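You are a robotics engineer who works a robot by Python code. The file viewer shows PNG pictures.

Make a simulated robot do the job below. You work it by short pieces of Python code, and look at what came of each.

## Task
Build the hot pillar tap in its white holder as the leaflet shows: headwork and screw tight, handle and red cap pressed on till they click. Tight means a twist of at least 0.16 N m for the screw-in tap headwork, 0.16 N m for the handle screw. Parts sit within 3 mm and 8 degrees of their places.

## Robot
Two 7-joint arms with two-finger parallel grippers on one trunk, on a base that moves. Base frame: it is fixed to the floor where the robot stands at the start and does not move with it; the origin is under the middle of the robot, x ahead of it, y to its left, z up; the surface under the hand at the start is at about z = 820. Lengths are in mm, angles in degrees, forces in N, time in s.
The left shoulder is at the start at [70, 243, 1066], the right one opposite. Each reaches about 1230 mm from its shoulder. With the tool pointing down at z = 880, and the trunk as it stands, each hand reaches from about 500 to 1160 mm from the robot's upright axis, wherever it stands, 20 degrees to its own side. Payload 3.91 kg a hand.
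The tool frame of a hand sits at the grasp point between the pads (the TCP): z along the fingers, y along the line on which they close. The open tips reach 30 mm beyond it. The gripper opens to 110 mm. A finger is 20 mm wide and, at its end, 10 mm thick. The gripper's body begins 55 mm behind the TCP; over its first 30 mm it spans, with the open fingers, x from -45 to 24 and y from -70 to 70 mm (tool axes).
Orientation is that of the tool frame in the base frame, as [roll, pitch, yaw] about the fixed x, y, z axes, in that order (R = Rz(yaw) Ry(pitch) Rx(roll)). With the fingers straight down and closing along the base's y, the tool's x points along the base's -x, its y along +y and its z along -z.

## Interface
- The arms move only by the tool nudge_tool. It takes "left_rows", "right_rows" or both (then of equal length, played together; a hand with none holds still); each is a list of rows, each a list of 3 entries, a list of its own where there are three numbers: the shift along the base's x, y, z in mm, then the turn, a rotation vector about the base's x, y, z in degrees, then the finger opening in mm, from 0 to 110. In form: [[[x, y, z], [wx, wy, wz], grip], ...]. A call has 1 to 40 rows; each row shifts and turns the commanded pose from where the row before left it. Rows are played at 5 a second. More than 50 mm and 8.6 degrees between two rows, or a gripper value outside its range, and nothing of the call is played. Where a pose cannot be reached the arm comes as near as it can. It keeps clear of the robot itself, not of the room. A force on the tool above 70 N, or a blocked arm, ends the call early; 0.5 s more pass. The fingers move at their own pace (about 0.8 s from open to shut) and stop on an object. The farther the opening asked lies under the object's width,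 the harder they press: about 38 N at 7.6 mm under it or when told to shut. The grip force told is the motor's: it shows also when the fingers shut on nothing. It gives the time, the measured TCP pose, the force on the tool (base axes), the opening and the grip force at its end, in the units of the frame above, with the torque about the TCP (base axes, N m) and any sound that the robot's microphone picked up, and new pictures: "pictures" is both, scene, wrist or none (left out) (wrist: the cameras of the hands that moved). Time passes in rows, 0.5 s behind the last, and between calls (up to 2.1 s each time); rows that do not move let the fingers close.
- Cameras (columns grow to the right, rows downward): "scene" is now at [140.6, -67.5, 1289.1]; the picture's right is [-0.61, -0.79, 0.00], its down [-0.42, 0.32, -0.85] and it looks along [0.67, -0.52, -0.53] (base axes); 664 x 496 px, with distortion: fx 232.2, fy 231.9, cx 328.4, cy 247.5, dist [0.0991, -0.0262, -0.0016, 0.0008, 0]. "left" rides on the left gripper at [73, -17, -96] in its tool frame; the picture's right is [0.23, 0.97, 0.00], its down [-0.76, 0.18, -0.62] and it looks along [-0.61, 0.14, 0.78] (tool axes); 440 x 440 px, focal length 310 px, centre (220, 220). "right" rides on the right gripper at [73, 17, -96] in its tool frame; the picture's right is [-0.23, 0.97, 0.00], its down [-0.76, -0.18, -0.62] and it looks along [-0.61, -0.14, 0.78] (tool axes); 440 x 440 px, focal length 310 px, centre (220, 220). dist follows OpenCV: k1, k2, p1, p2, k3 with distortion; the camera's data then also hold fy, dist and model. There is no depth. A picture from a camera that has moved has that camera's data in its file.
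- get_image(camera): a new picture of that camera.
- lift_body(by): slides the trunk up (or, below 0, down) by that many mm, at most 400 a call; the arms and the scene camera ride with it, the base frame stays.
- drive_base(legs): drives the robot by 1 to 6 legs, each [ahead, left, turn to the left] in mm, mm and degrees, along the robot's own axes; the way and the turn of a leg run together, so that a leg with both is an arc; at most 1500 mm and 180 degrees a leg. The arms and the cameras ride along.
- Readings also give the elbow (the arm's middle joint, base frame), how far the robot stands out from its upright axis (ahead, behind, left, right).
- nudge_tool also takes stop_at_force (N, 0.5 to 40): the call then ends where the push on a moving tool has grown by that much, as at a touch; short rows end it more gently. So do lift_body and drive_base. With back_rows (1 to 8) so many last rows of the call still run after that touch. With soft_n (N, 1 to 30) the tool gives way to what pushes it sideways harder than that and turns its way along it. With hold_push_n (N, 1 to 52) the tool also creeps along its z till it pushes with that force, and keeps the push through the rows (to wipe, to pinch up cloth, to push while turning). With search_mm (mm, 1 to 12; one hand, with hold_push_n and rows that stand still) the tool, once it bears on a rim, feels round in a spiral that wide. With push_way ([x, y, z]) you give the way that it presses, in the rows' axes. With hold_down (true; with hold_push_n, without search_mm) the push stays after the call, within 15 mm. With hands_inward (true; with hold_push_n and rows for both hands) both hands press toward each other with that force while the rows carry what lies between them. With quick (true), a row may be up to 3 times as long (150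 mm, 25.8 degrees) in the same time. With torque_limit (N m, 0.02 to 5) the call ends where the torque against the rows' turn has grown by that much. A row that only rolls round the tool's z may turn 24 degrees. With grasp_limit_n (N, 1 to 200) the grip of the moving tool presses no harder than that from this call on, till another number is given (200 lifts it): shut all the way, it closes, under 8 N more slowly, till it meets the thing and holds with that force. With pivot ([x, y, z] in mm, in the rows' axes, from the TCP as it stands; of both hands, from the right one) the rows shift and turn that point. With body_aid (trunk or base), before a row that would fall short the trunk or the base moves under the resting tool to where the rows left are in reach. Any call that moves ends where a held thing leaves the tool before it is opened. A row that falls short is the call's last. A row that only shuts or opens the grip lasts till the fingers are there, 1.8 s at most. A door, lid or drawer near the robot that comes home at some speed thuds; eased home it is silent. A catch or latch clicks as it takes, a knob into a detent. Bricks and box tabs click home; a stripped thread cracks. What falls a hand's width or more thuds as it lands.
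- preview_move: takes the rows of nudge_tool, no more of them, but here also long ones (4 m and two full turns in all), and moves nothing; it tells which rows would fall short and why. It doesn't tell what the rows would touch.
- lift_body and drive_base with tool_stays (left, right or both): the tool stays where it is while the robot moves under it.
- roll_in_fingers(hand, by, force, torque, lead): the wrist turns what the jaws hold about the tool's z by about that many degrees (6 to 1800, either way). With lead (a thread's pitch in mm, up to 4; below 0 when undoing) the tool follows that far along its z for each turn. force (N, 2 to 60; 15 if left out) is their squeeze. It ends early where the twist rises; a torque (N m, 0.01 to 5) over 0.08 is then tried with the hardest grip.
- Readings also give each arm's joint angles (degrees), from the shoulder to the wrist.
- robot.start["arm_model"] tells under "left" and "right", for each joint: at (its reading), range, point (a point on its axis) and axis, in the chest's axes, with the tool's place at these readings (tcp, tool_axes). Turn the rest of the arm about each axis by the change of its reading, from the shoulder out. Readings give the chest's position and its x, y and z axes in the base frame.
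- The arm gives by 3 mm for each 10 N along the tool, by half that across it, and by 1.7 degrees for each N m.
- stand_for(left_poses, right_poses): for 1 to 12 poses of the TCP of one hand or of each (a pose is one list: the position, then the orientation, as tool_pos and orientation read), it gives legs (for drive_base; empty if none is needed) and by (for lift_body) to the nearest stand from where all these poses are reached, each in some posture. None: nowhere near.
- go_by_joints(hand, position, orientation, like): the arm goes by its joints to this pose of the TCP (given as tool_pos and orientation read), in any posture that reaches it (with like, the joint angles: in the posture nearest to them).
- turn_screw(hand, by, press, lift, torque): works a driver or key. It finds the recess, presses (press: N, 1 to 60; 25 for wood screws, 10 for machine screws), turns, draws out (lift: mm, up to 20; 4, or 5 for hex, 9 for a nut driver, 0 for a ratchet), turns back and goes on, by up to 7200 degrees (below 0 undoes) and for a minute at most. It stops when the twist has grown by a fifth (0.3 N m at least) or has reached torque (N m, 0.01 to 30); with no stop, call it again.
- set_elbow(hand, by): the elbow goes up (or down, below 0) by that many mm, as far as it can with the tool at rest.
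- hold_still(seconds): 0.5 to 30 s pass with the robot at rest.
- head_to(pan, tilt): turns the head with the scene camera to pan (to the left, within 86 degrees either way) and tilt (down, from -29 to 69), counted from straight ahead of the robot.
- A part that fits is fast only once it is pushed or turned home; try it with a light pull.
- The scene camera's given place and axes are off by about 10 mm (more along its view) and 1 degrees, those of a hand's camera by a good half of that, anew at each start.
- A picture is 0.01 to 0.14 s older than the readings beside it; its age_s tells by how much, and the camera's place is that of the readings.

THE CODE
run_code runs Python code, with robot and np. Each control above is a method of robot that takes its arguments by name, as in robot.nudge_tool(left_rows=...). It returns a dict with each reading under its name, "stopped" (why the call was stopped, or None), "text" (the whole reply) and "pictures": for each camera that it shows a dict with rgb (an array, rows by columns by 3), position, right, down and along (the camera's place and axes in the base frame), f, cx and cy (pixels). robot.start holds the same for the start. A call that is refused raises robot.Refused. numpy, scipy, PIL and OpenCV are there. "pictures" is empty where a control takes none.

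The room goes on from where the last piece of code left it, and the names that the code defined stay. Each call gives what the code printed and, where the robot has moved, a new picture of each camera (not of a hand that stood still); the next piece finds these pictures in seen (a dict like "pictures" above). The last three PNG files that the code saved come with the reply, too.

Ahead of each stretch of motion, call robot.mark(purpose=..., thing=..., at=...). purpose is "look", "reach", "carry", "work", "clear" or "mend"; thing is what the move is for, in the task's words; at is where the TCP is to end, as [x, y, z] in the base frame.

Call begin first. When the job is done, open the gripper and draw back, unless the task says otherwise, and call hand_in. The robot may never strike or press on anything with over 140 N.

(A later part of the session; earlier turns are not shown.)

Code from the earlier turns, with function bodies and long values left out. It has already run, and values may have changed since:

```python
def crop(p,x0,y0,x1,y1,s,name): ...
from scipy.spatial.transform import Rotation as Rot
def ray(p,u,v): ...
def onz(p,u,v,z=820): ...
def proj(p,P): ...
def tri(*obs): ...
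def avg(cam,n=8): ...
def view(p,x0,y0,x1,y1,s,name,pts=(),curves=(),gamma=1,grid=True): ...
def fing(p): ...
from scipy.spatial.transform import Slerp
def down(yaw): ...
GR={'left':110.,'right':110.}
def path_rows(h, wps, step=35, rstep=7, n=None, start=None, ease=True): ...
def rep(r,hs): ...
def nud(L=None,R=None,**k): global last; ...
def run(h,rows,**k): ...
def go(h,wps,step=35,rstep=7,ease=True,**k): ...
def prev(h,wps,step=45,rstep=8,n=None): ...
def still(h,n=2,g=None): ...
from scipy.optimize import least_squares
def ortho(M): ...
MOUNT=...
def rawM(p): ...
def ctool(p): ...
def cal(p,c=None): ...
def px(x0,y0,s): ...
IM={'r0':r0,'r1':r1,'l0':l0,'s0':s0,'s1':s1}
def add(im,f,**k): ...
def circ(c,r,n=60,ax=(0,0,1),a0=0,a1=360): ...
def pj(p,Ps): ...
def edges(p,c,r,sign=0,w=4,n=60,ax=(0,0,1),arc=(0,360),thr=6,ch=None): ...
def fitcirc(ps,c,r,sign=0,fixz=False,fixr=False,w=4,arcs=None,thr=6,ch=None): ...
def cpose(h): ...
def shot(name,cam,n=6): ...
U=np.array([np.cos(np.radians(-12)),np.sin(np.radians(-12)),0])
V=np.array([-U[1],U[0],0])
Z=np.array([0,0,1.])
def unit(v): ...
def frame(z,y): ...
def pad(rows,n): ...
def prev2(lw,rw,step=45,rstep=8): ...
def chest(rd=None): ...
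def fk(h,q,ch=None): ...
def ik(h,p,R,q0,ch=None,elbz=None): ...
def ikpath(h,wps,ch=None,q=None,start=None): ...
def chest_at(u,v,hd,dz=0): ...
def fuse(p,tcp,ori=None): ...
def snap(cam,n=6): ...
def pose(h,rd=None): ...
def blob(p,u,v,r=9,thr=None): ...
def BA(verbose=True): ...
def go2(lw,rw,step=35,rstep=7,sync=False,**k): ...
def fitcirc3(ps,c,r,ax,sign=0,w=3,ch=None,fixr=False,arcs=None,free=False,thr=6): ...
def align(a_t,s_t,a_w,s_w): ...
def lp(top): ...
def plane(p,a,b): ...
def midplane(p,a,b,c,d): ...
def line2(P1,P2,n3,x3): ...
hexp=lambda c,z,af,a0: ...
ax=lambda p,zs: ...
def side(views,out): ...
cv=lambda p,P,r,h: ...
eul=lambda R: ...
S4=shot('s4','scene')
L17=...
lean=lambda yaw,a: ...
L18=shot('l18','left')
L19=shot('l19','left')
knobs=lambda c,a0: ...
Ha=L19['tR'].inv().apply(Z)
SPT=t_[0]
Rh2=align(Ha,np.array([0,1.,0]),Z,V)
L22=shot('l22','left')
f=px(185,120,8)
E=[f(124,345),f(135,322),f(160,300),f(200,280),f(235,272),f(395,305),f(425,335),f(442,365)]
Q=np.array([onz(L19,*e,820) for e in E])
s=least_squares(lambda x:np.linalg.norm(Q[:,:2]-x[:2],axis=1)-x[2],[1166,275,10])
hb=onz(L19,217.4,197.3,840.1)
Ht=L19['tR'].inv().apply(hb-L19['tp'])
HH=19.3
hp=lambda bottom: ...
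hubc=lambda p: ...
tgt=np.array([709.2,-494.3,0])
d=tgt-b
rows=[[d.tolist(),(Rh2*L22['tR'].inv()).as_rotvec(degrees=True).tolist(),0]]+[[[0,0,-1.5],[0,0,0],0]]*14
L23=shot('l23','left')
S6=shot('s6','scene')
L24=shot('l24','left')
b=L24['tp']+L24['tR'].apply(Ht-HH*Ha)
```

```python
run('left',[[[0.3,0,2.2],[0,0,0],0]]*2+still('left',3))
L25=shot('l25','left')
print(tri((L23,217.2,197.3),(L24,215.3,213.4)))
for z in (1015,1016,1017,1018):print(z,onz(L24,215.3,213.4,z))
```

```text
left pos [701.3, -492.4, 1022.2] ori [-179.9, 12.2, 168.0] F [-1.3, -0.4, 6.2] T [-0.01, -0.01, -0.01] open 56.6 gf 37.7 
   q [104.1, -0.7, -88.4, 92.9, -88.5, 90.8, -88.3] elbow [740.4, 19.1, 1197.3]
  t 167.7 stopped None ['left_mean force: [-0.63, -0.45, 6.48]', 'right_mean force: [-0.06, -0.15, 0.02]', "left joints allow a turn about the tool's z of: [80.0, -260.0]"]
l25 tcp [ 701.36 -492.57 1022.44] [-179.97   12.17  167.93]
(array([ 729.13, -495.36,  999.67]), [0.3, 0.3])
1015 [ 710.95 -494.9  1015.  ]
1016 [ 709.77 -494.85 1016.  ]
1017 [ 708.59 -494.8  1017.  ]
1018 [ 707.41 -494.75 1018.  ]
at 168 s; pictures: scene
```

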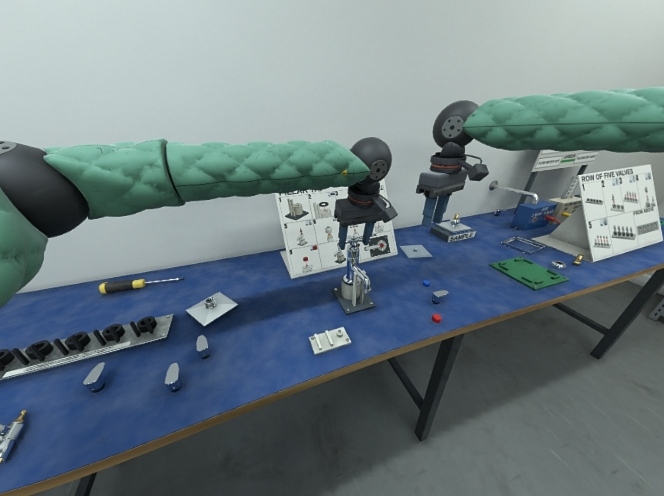

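```python
run('left',[[[0,0,1.7],[0,0,0],0]]*2+still('left',3))
L26=shot('l26','left')
side([((L25,170,90,270,230,6),dict(gamma=.8)),((L26,170,90,270,230,6),dict(gamma=.8))],'a.png')
```

```text
left pos [701.8, -492.4, 1022.3] ori [180.0, 12.0, 167.9] F [-1.3, -0.7, -0.7] T [-0.03, 0.07, -0.02] open 56.6 gf 38.4 
   q [104.1, -0.6, -88.4, 92.8, -88.3, 90.8, -88.4] elbow [740.4, 19.1, 1197.3]
  t 168.8 stopped None ['left_mean force: [-1.33, -0.43, -0.77]', 'right_mean force: [0.15, 0.14, -0.08]', "left joints allow a turn about the tool's z of: [80.0, -260.0]"]
l26 tcp [ 701.76 -492.26 1022.6 ] [179.99  11.96 167.9 ]
at 169 s; pictures: scene, a.png
```

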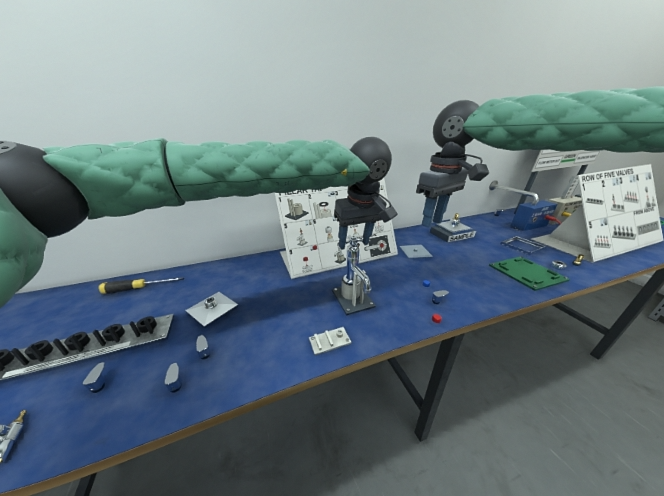

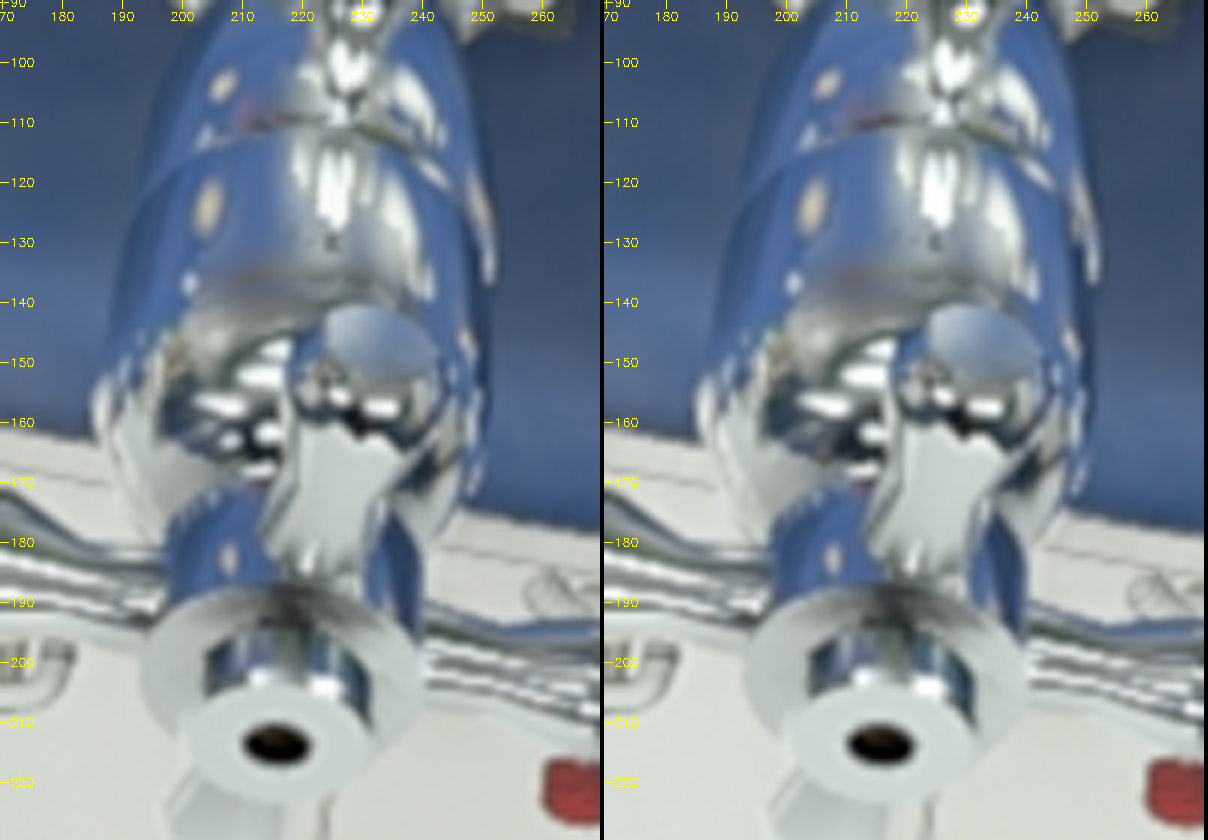

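```python
run('left',[[[-.3,0,1.5],[0,0,0],0]]+still('left',3))
L27=shot('l27','left')
side([((L26,170,20,270,230,5),dict(gamma=.8)),((L27,170,20,270,230,5),dict(gamma=.8))],'a.png')
R26=cal(IM['r26']);R5=cal(IM['r5']);R24=cal(IM['r24'])
side([((R26,395,0,440,45,12),dict(gamma=1.2)),((R24,65,145,105,185,12),dict(gamma=1.2))],'b.png')
```

```text
left pos [701.9, -493.7, 1024.2] ori [179.9, 12.1, 167.9] F [-0.2, 0.3, -5.3] T [-0.02, -0.03, -0.04] open 56.6 gf 38.0 
   q [104.2, -0.7, -88.4, 92.9, -88.4, 90.9, -88.3] elbow [739.4, 14.8, 1202.3]
  t 169.7 stopped None ['left_mean force: [-0.05, 0.16, -4.63]', 'right_mean force: [-0.23, 0.13, 0.21]', "left joints allow a turn about the tool's z of: [80.0, -260.0]"]
l27 tcp [ 702.32 -493.28 1024.28] [179.85  12.12 167.91]
at 170 s; pictures: scene, a.png, b.png
```

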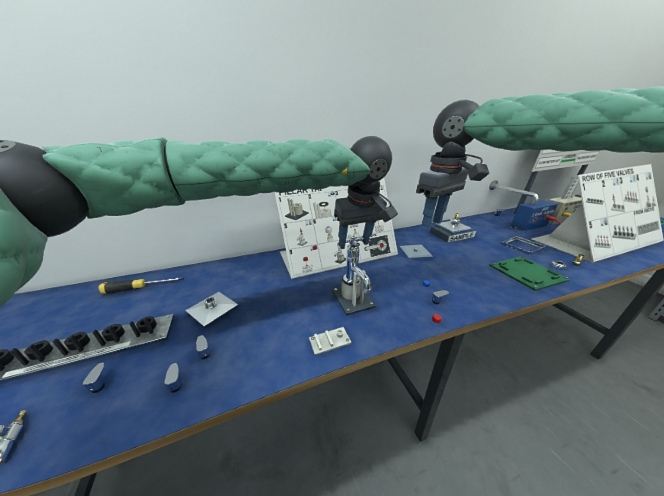

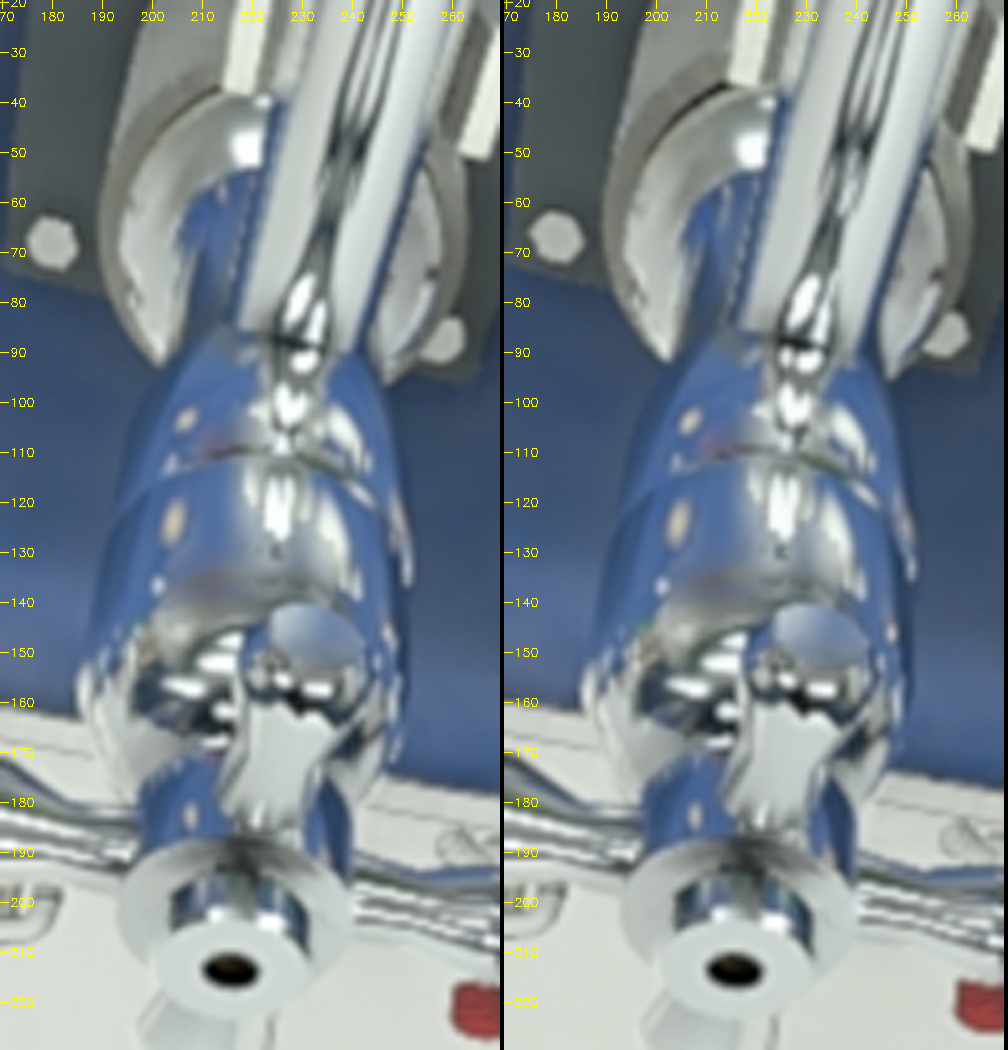

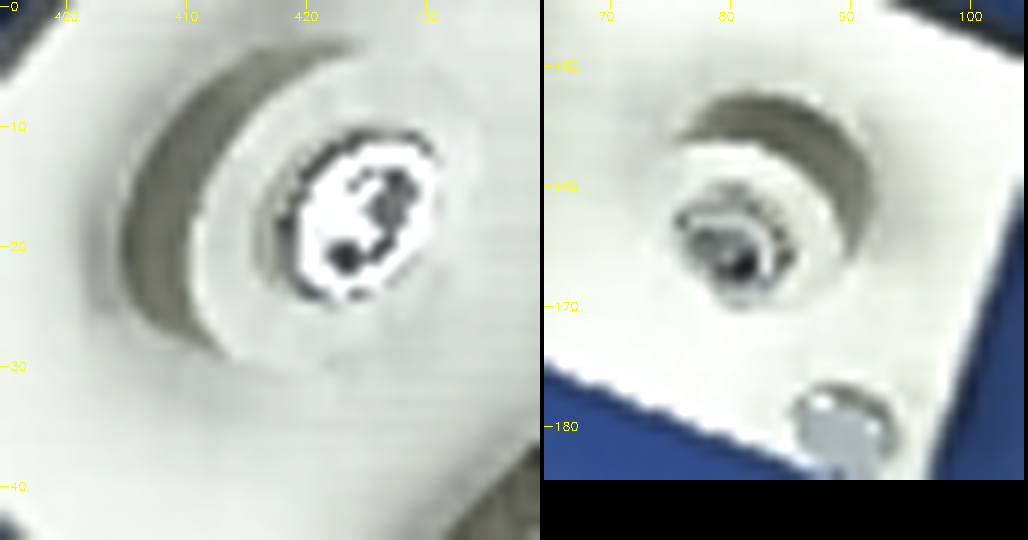

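```python
BOSS=np.array([709.2,-494.3,1016.3])
t=np.radians(10);Ro=frame(-V*np.cos(t)-Z*np.sin(t),-U)
po=BOSS+300*V+112*Z-25*U-Ro.apply(MOUNT['left'][0]);print(po)
SC=np.array([603.7,-383.0,836.5])
tp,tR=pose('left')
lw=[(tp+[-5,0,45],None,70),(tp+90*V+55*Z,Slerp([0,1],Rot.concatenate([tR,Ro]))(.4),70),(po,Ro,60)]
rw=[([590,-600,1030],down(0),26),([590,-440,960],down(0),22),([SC[0],SC[1],905],down(0),20)]
_=prev('left',lw)
if 'every row' in _['text']:
    robot.mark(purpose='clear',thing='cross handle',at=po.round().tolist())
    GR['left']=70
    run('left',[[[0,0,-2],[0,0,0],0]]+still('left',1,70)+path_rows('left',lw,start=(tp-2*Z,tR),rstep=8))
    L28=shot('l28','left')
    view(L28,120,20,320,220,5,'a.png',gamma=.8,pts=[proj(L28,BOSS)])
    prev('right',rw+[([SC[0],SC[1],864],)]);ikpath('right',rw)
```

```text
[ 713.38 -271.91 1039.38]
17 rows: every row is in reach
left pos [712.6, -270.5, 1039.6] ori [180.0, -80.1, -101.7] F [-0.8, -0.6, 0.9] T [0.04, 0.0, -0.02] open 61.5 gf 0.1 
   q [69.0, 39.5, -64.6, 122.8, -71.9, 30.9, -25.1] elbow [694.4, 392.1, 926.5]
  t 174.4 stopped None ["left joints allow a turn about the tool's z of: [150.0, -320.0]"]
l28 tcp [ 712.28 -270.5  1039.73] [ 179.74  -80.15 -101.44]
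9 rows: every row is in reach
   [ 590. -600. 1030.] [-16. 111.  23. 126. 111. -83.  32.] err 0.0 elbow [ 148. -830. 1265.]
   [ 590. -440.  960.] [-30. 127.  32. 135. 110. -65.  51.] err 0.0 elbow [ 272. -771. 1350.]
   [ 604. -383.  905.] [-39. 136.  34. 136. 106. -56.  59.] err 0.0 elbow [ 359. -728. 1362.]
at 174 s; pictures: scene, left, a.png
```

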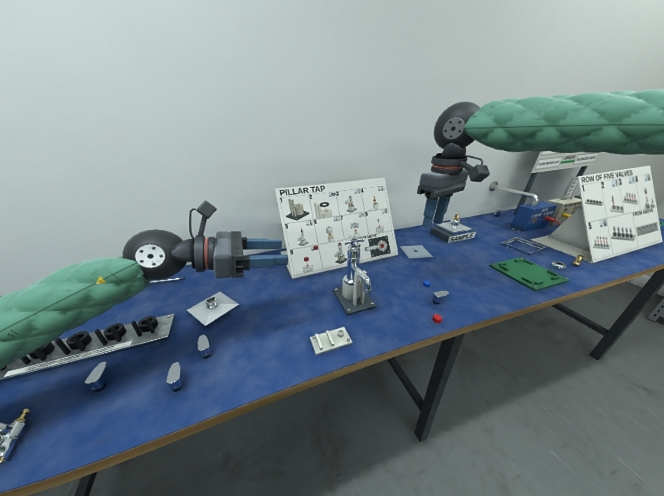

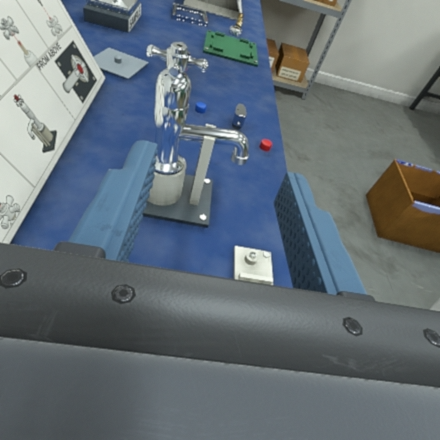

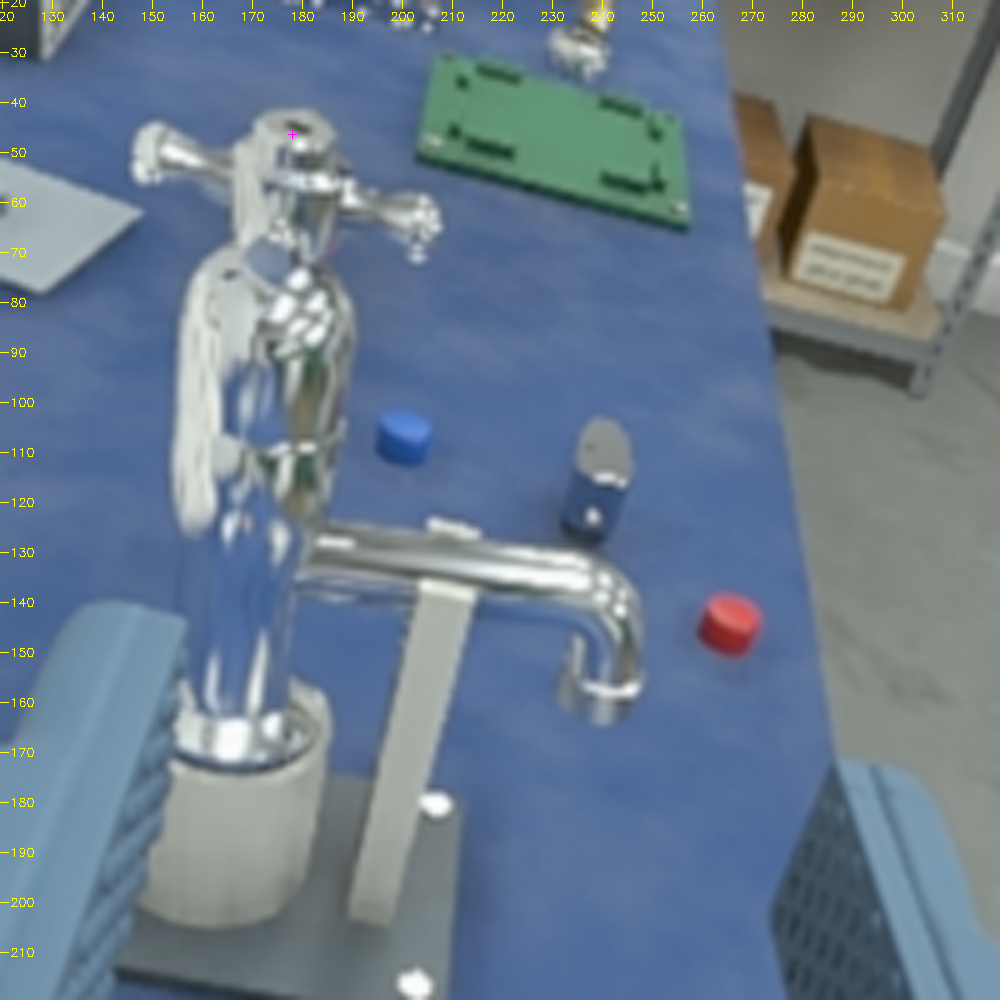

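```python
last=robot.set_elbow(hand='left',by=90);rep(last,['left'])
rw=[([590,-560,1060],down(-15),26),([595,-420,1010],down(-40),22),([SC[0],SC[1],955],down(-50),20),([SC[0],SC[1],882],down(-50),20)]
_=prev('right',rw+[([SC[0],SC[1],864],)])
if 'every row' in _['text']:
    robot.mark(purpose='reach',thing='handle screw',at=[604,-383,864])
    go('right',rw,step=32)
    R34=shot('r34','right');L29=shot('l29','left')
    side([((R34,180,120,260,200,9),dict(gamma=1.2,pts=[proj(R34,SC)],curves=[pj(R34,circ([SC[0],SC[1],833.7],8))])),((L29,225,220,285,285,9),dict(gamma=1.2,pts=[proj(L29,SC)]))],'a.png')
```

```text
left pos [712.8, -270.1, 1039.2] ori [179.9, -80.1, -101.7] F [0.4, -0.3, 0.1] T [-0.03, 0.03, 0.02] open 61.5 gf 0.1 
   q [82.5, 42.6, -80.4, 122.8, -55.8, 20.5, -37.2] elbow [701.6, 413.8, 1020.5]
  t 175.6 stopped None []
10 rows: every row is in reach
right pos [604.7, -383.1, 883.7] ori [-180.0, -0.4, 130.1] F [0.7, -0.7, 0.5] T [-0.01, -0.01, -0.01] open 19.2 gf 0.1 
   q [-41.7, 135.3, 35.5, 136.8, 103.0, -56.5, 112.1] elbow [367.0, -735.5, 1347.9]
  t 179.0 stopped None ["right joints allow a turn about the tool's z of: [60.0, -280.0]"]
r34 tcp [ 604.52 -382.85  883.66] [179.98  -0.36 130.06]
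l29 tcp [ 713.17 -269.5  1039.69] [ 179.8   -80.15 -101.65]
at 179 s; pictures: scene, right, a.png
```

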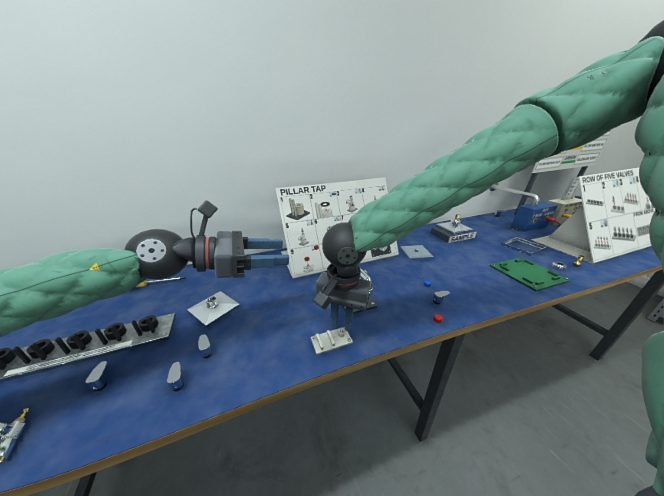

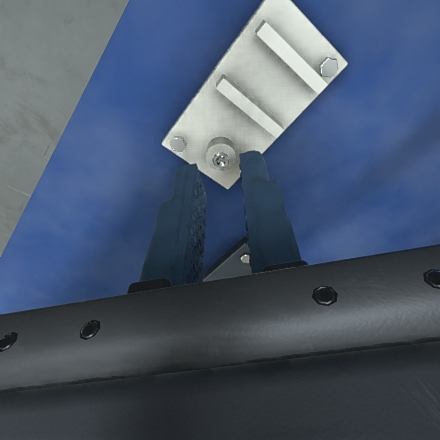

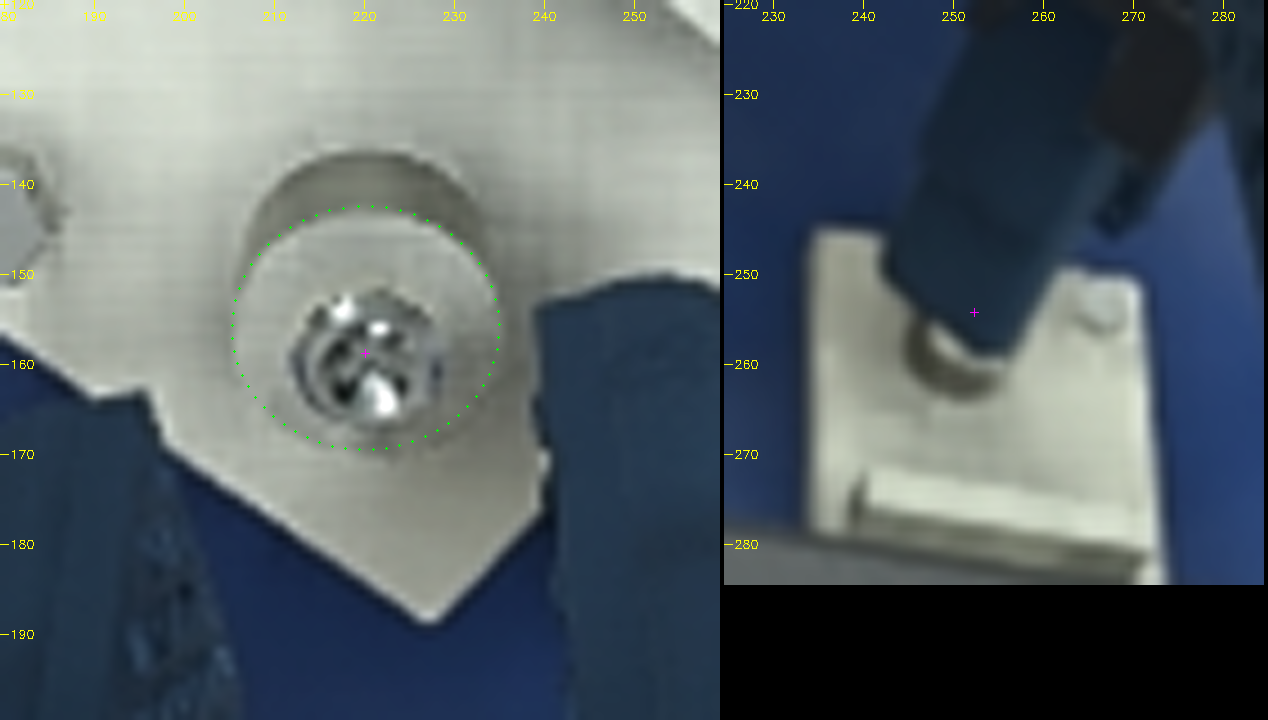

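```python
rows=[[[-.5,-.7,-7],[0,0,0],13],[[0,0,-7],[0,0,0],13],[[0,0,-2.5],[0,0,0],13]]+[[[0,0,-1],[0,0,0],13]]*7
run('right',rows,stop_at_force=2.5)
R35=shot('r35','right');L30=shot('l30','left')
side([((R35,180,135,260,215,9),dict(gamma=1,pts=[proj(R35,P) for P in ax(R35,(27,30))])),((L30,225,220,285,285,9),dict(gamma=1))],'a.png')
```

```text
right pos [604.8, -383.1, 865.8] ori [-180.0, -0.4, 130.1] F [-0.8, -0.8, 1.2] T [0.01, -0.05, 0.01] open 13.1 gf 0.1 
   q [-43.2, 135.8, 34.4, 136.8, 100.8, -54.9, 113.1] elbow [374.4, -736.0, 1341.8]
  t 181.0 stopped stopped in row 7 (right hand): the force on the tool changed by as much as was asked; the commanded pose now lies on the row's line, as far along as the tool got ["right joints allow a turn about the tool's z of: [60.0, -280.0]", "stopped in row 7 (right hand): the force on the tool changed by as much as was asked; the commanded pose now lies on the row's line, as far along as the tool got"]
r35 tcp [ 603.85 -383.19  865.77] [179.94  -0.46 130.07]
l30 tcp [ 713.26 -269.4  1039.75] [ 179.76  -80.15 -101.56]
at 181 s; pictures: scene, right, a.png
```

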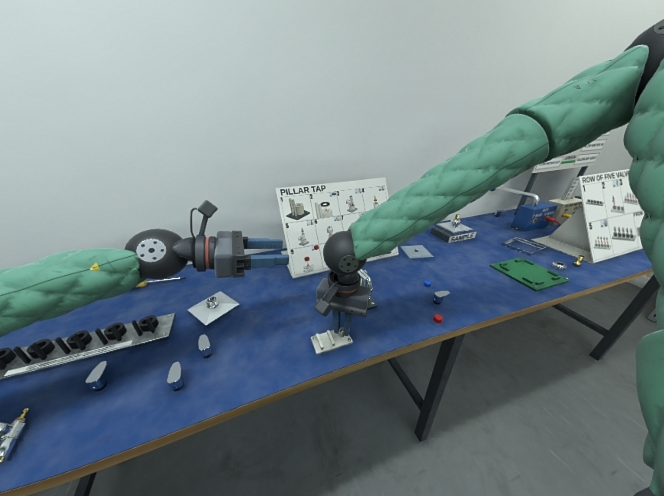

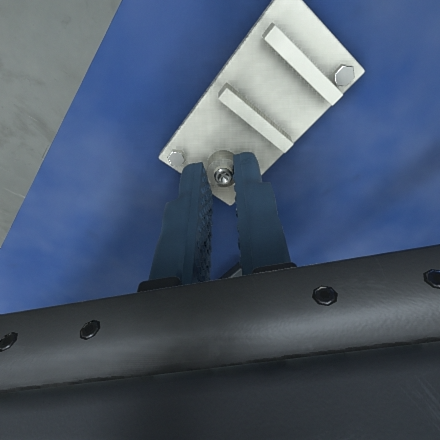

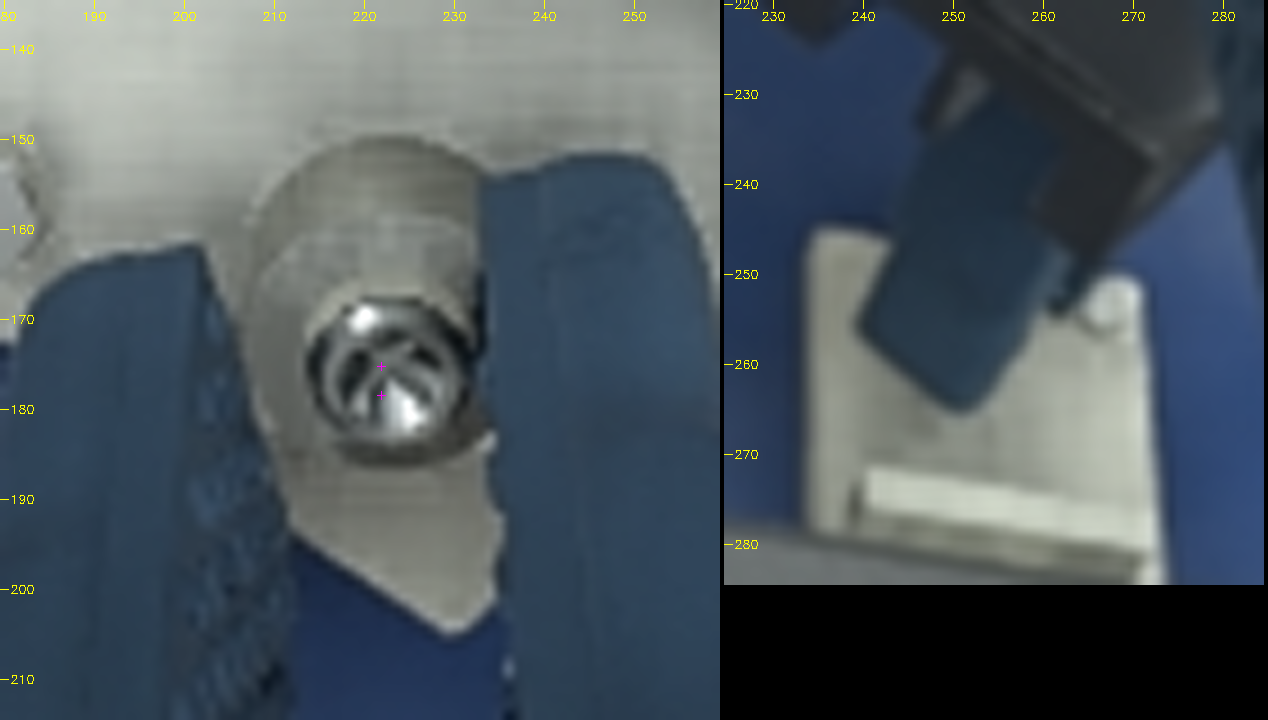

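```python
d=R35['tR'].apply([0,.4,0])
run('right',[[d.tolist(),[0,0,0],13]]+still('right',2,0),grasp_limit_n=18)
R36=shot('r36','right')
if 6<last['right_opening']<10.5:
    robot.mark(purpose='carry',thing='handle screw',at=[709,-494,1054])
    run('right',[[[0,0,z],[0,0,0],0] for z in(3,6,10,25,35,35,20)])
R37=shot('r37','right');L31=shot('l31','left')
q=proj(L31,ax(R37,[32])[0]).astype(int)
side([((R36,195,145,250,205,8),dict(gamma=1,pts=[proj(R36,P) for P in ax(R36,(27,30))])),((R37,195,145,250,205,8),dict(gamma=.8,pts=[proj(R37,P) for P in ax(R37,(30,40))])),((L31,q[0]-30,q[1]-30,q[0]+30,q[1]+30,8),dict(gamma=.8,pts=pj(L31,ax(R37,(30,40)))))],'a.png')
```

```text
right pos [605.1, -382.6, 865.8] ori [179.9, -0.1, 130.1] F [-0.4, 0.5, 1.2] T [0.03, 0.0, -0.03] open 8.0 gf 24.7 
   q [-43.2, 136.0, 34.4, 136.9, 100.3, -54.8, 113.6] elbow [378.6, -734.4, 1342.2]
  t 182.1 stopped None ['left_mean force: [0.13, 0.11, -0.07]', 'right_mean force: [-0.5, -0.39, 1.35]', "right joints allow a turn about the tool's z of: [60.0, -280.0]"]
r36 tcp [ 604.55 -382.95  865.43] [179.88  -0.14 130.04]
right pos [604.1, -382.7, 998.9] ori [179.8, -0.1, 130.1] F [-0.9, 0.4, -0.7] T [-0.01, -0.04, -0.01] open 8.0 gf 23.9 
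   q [-31.8, 132.5, 40.6, 134.9, 116.2, -66.0, 105.3] elbow [305.3, -741.5, 1381.8]
  t 184.0 stopped None ["right joints allow a turn about the tool's z of: [70.0, -280.0]"]
r37 tcp [ 603.82 -382.37  998.9 ] [179.8   -0.15 130.06]
l31 tcp [ 713.19 -269.63 1039.75] [ 179.7   -80.14 -101.54]
at 184 s; pictures: scene, right, a.png
```

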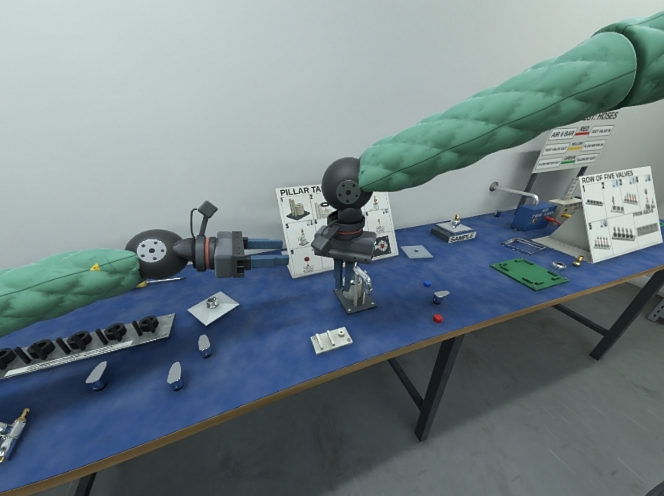

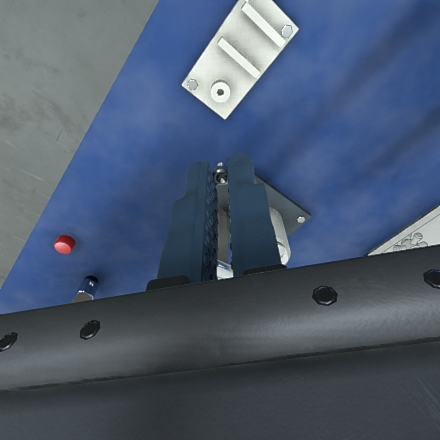

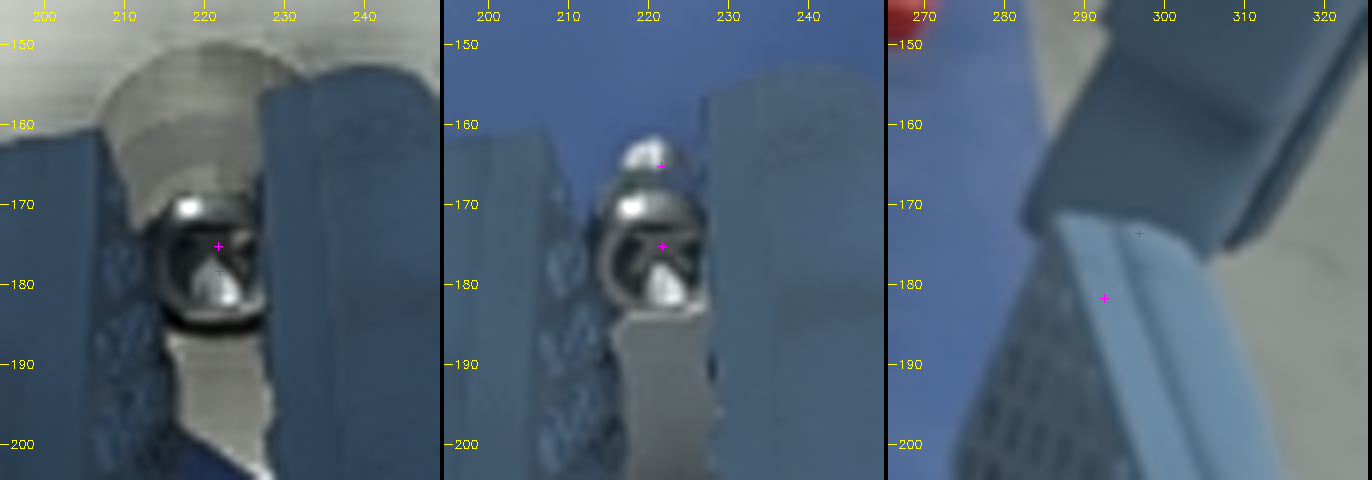

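```python
go('right',[([620,-400,1060],down(-32)),([680,-462,1075],down(0)),([709.2,-494.3,1063],down(15))],step=28,rstep=8)
R38=shot('r38','right',10);L32=shot('l32','left',10)
side([((R38,195,140,250,200,12),dict(gamma=1,pts=[proj(R38,P) for P in ax(R38,(30,40))],curves=[pj(R38,circ(BOSS,2.3)),pj(R38,circ(BOSS,6.9))])),((L32,158,12,208,67,13),dict(gamma=1,pts=pj(L32,ax(R38,(30,40))+[BOSS]))))],'a.png')
```

```text
Traceback (most recent call last):
  File "code71", line 4
    side([((R38,195,140,250,200,12),dict(gamma=1,pts=[proj(R38,P) for P in ax(R38,(30,40))],curves=[pj(R38,circ(BOSS,2.3)),pj(R38,circ(BOSS,6.9))])),((L32,158,12,208,67,13),dict(gamma=1,pts=pj(L32,ax(R38,(30,40))+[BOSS]))))],'a.png')
                                                                                                                                                                                                                              ^
SyntaxError: closing parenthesis ')' does not match opening parenthesis '['
at 184 s; pictures: none, as the robot has not moved
```

```python
def vscrew(R,L):
    a=((R,195,140,250,200,12),dict(pts=pj(R,ax(R,(30,40))),curves=[pj(R,circ(BOSS,2.3)),pj(R,circ(BOSS,6.9))]))
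    b=((L,158,12,208,67,13),dict(pts=pj(L,ax(R,(30,40))+[BOSS])))
    side([a,b],'a.png')
go('right',[([620,-400,1060],down(-32)),([680,-462,1075],down(0)),([709.2,-494.3,1063],down(15))],step=28,rstep=8)
R38=shot('r38','right',10);L32=shot('l32','left',10);vscrew(R38,L32)
```

```text
right pos [708.0, -495.1, 1062.2] ori [-179.7, 0.2, -165.1] F [0.2, -0.5, 0.5] T [0.0, 0.0, -0.02] open 8.0 gf 24.1 
   q [-39.0, 124.9, 49.5, 117.2, 115.0, -81.9, 25.5] elbow [295.7, -786.4, 1311.5]
  t 186.4 stopped None ["right joints allow a turn about the tool's z of: [160.0, -200.0]"]
r38 tcp [ 707.69 -495.14 1062.66] [-179.76    0.13 -165.08]
l32 tcp [ 712.87 -269.6  1039.88] [ 179.8   -80.19 -101.64]
at 186 s; pictures: scene, right, a.png
```

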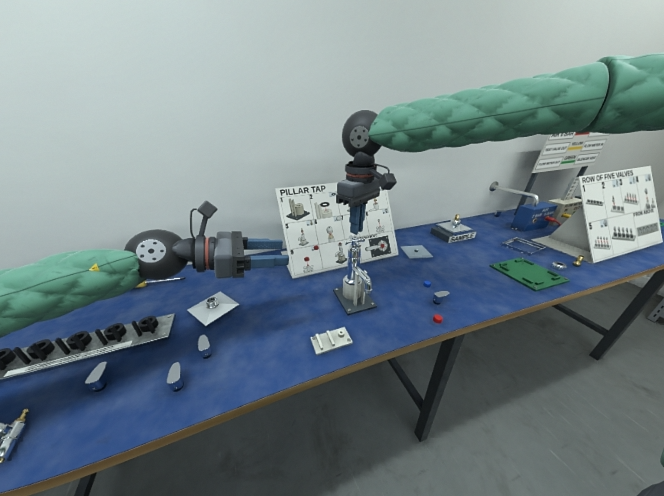

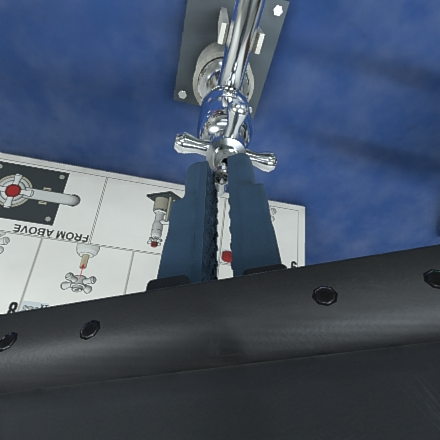

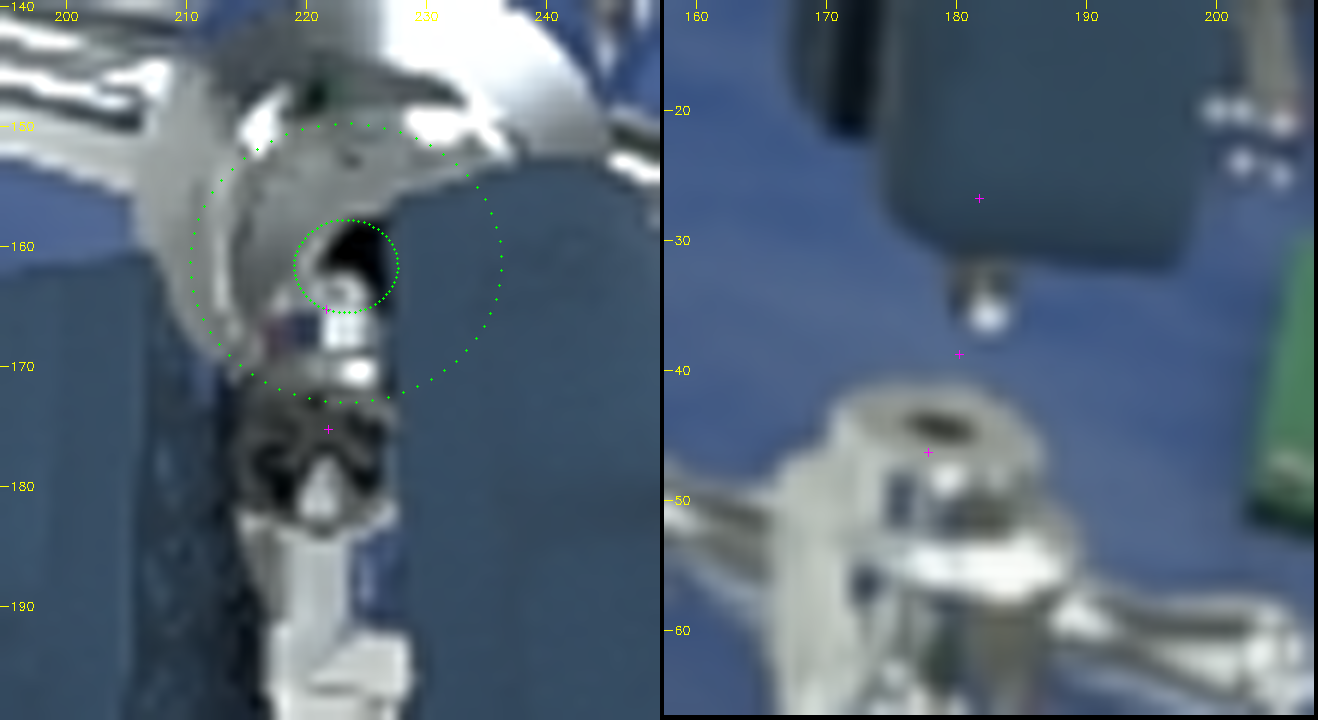

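```python
h=tri((R38,224.9,161.3),(L32,178.6,44.3));s_=tri((R38,220.8,165.7),(L32,181.6,35.8));print(h,s_,h[0]-s_[0],R38['tR'].inv().apply(s_[0]-R38['tp']))
d=h[0]-s_[0];BOSS=h[0].copy()
run('right',[[[d[0]*.7,d[1]*.7,(d[2]+1.5)*.5],[0,0,0],0],[[d[0]*.3,d[1]*.3,(d[2]+1.5)*.5],[0,0,0],0]],stop_at_force=2)
R39=shot('r39','right',10);L33=shot('l33','left',10);vscrew(R39,L33)
```

```text
(array([ 708.45, -493.67, 1018.1 ]), [0.5, 0.5]) (array([ 706.79, -495.78, 1025.14]), [0.1, 0.1]) [ 1.66  2.11 -7.04] [ 1.12 -0.23 37.52]
right pos [710.1, -493.6, 1057.4] ori [-179.7, 0.2, -165.2] F [-0.4, 0.5, 0.0] T [-0.02, 0.0, -0.02] open 8.0 gf 24.3 
   q [-39.4, 125.2, 49.3, 117.3, 114.8, -81.2, 25.8] elbow [301.2, -786.1, 1312.1]
  t 187.1 stopped None ["right joints allow a turn about the tool's z of: [160.0, -200.0]"]
r39 tcp [ 709.86 -493.33 1057.4 ] [-179.72    0.18 -165.21]
l33 tcp [ 713.16 -269.93 1039.84] [ 179.77  -80.14 -101.57]
at 187 s; pictures: scene, right, a.png
```

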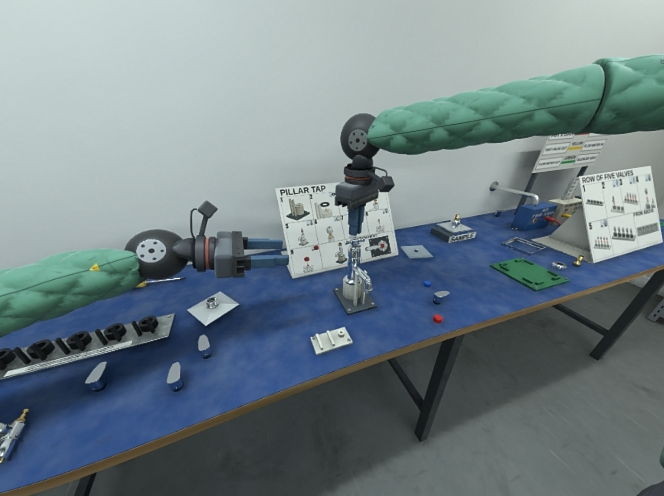

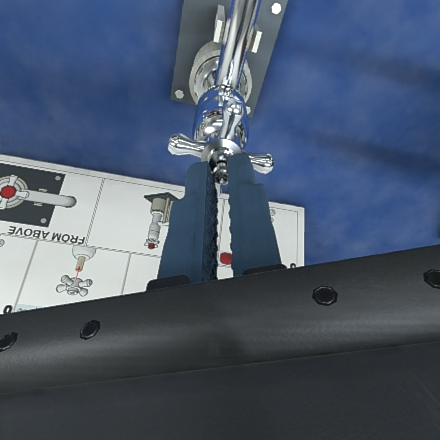

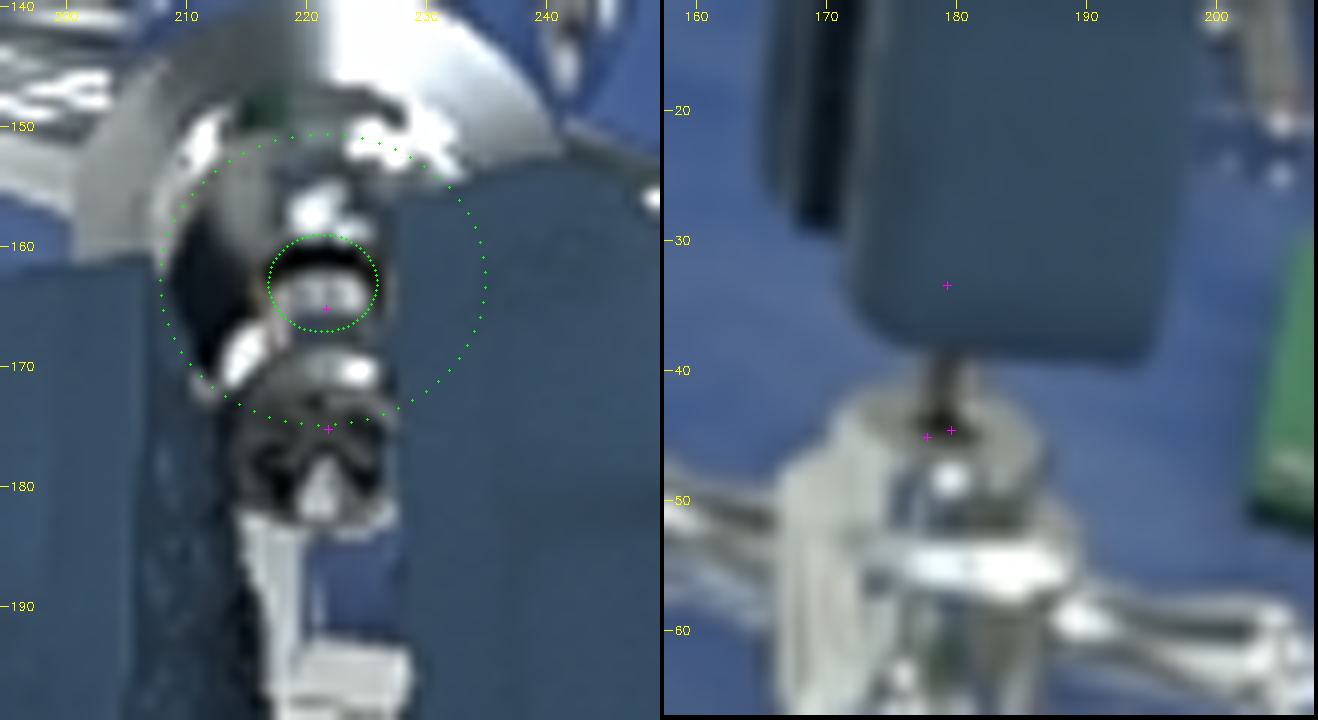

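```python
run('right',[[[0,0,-.9],[0,0,0],0]]*11,stop_at_force=2.5)
R40=shot('r40','right',10);L34=shot('l34','left',10);vscrew(R40,L34)
```

```text
right pos [710.6, -494.7, 1052.8] ori [-179.7, 0.2, -165.2] F [-0.1, -0.4, -1.6] T [-0.05, 0.01, 0.02] open 7.8 gf 23.7 
   q [-39.7, 125.3, 49.1, 117.5, 114.4, -80.8, 25.9] elbow [300.2, -783.9, 1312.1]
  t 188.9 stopped stopped in row 6 (right hand): the force on the tool changed by as much as was asked; the commanded pose now lies on the row's line, as far along as the tool got ["right joints allow a turn about the tool's z of: [160.0, -200.0]", "stopped in row 6 (right hand): the force on the tool changed by as much as was asked; the commanded pose now lies on the row's line, as far along as the tool got"]
r40 tcp [ 710.48 -494.19 1052.77] [-179.68    0.15 -165.24]
l34 tcp [ 713.06 -269.99 1039.84] [ 179.78  -80.14 -101.58]
at 189 s; pictures: scene, right, a.png
```

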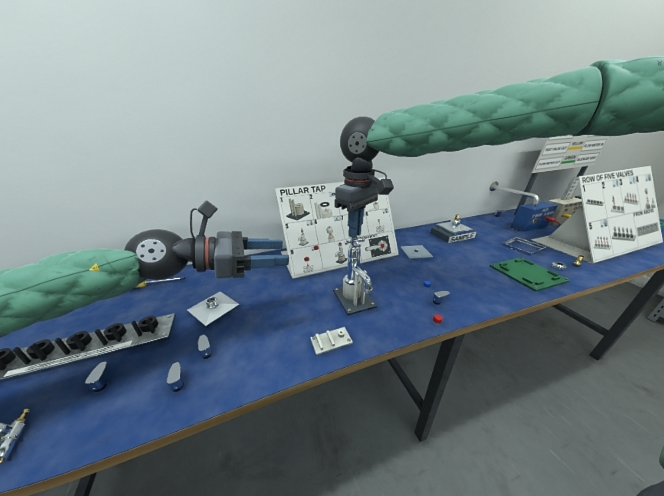

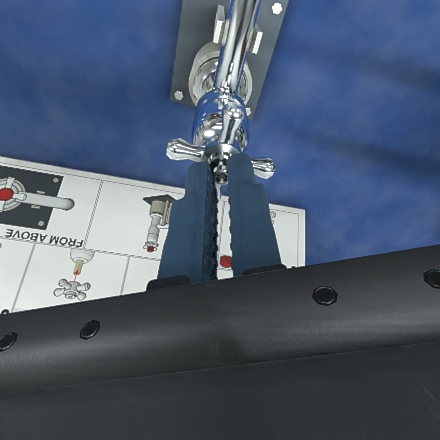

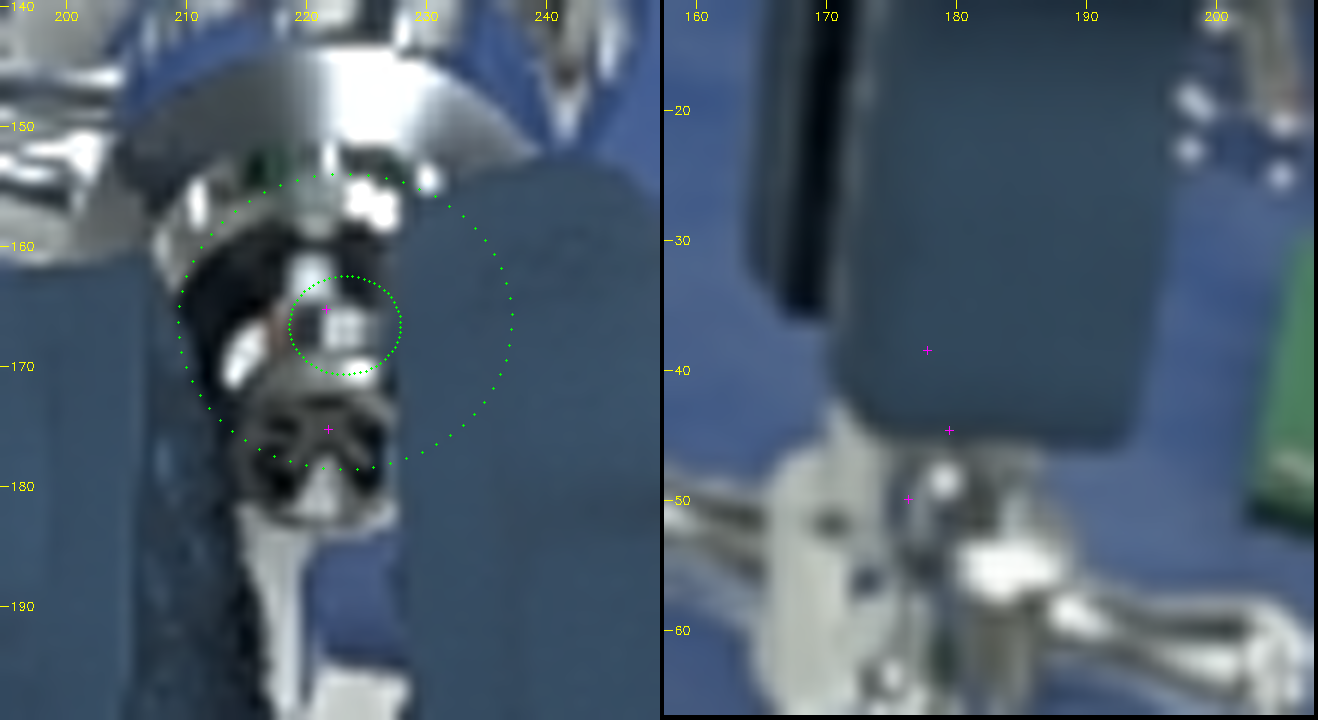

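```python
robot.mark(purpose='work',thing='handle screw',at=[709,-494,1048])
pv=R40['tR'].apply([.8,-.1,30]).tolist()
run('right',[[[0,0,0],[0,0,-8.4],0]]*17,hold_push_n=3,pivot=pv)
R41=shot('r41','right',10);L35=shot('l35','left',10);vscrew(R41,L35)
```

```text
right pos [710.8, -493.5, 1053.1] ori [-179.5, 0.0, 51.9] F [-1.1, -0.9, 2.0] T [-0.09, 0.05, 0.0] open 8.1 gf 24.6 
   q [-23.9, 139.6, 24.5, 117.1, 128.8, -64.5, 157.5] elbow [284.8, -694.2, 1440.7]
  t 192.8 stopped None ["right joints allow a turn about the tool's z of: [20.0, -340.0]"]
r41 tcp [ 710.18 -493.06 1053.06] [-179.52   -0.1    51.91]
l35 tcp [ 713.25 -269.6  1039.85] [ 179.75  -80.15 -101.55]
at 193 s; pictures: scene, right, a.png
```

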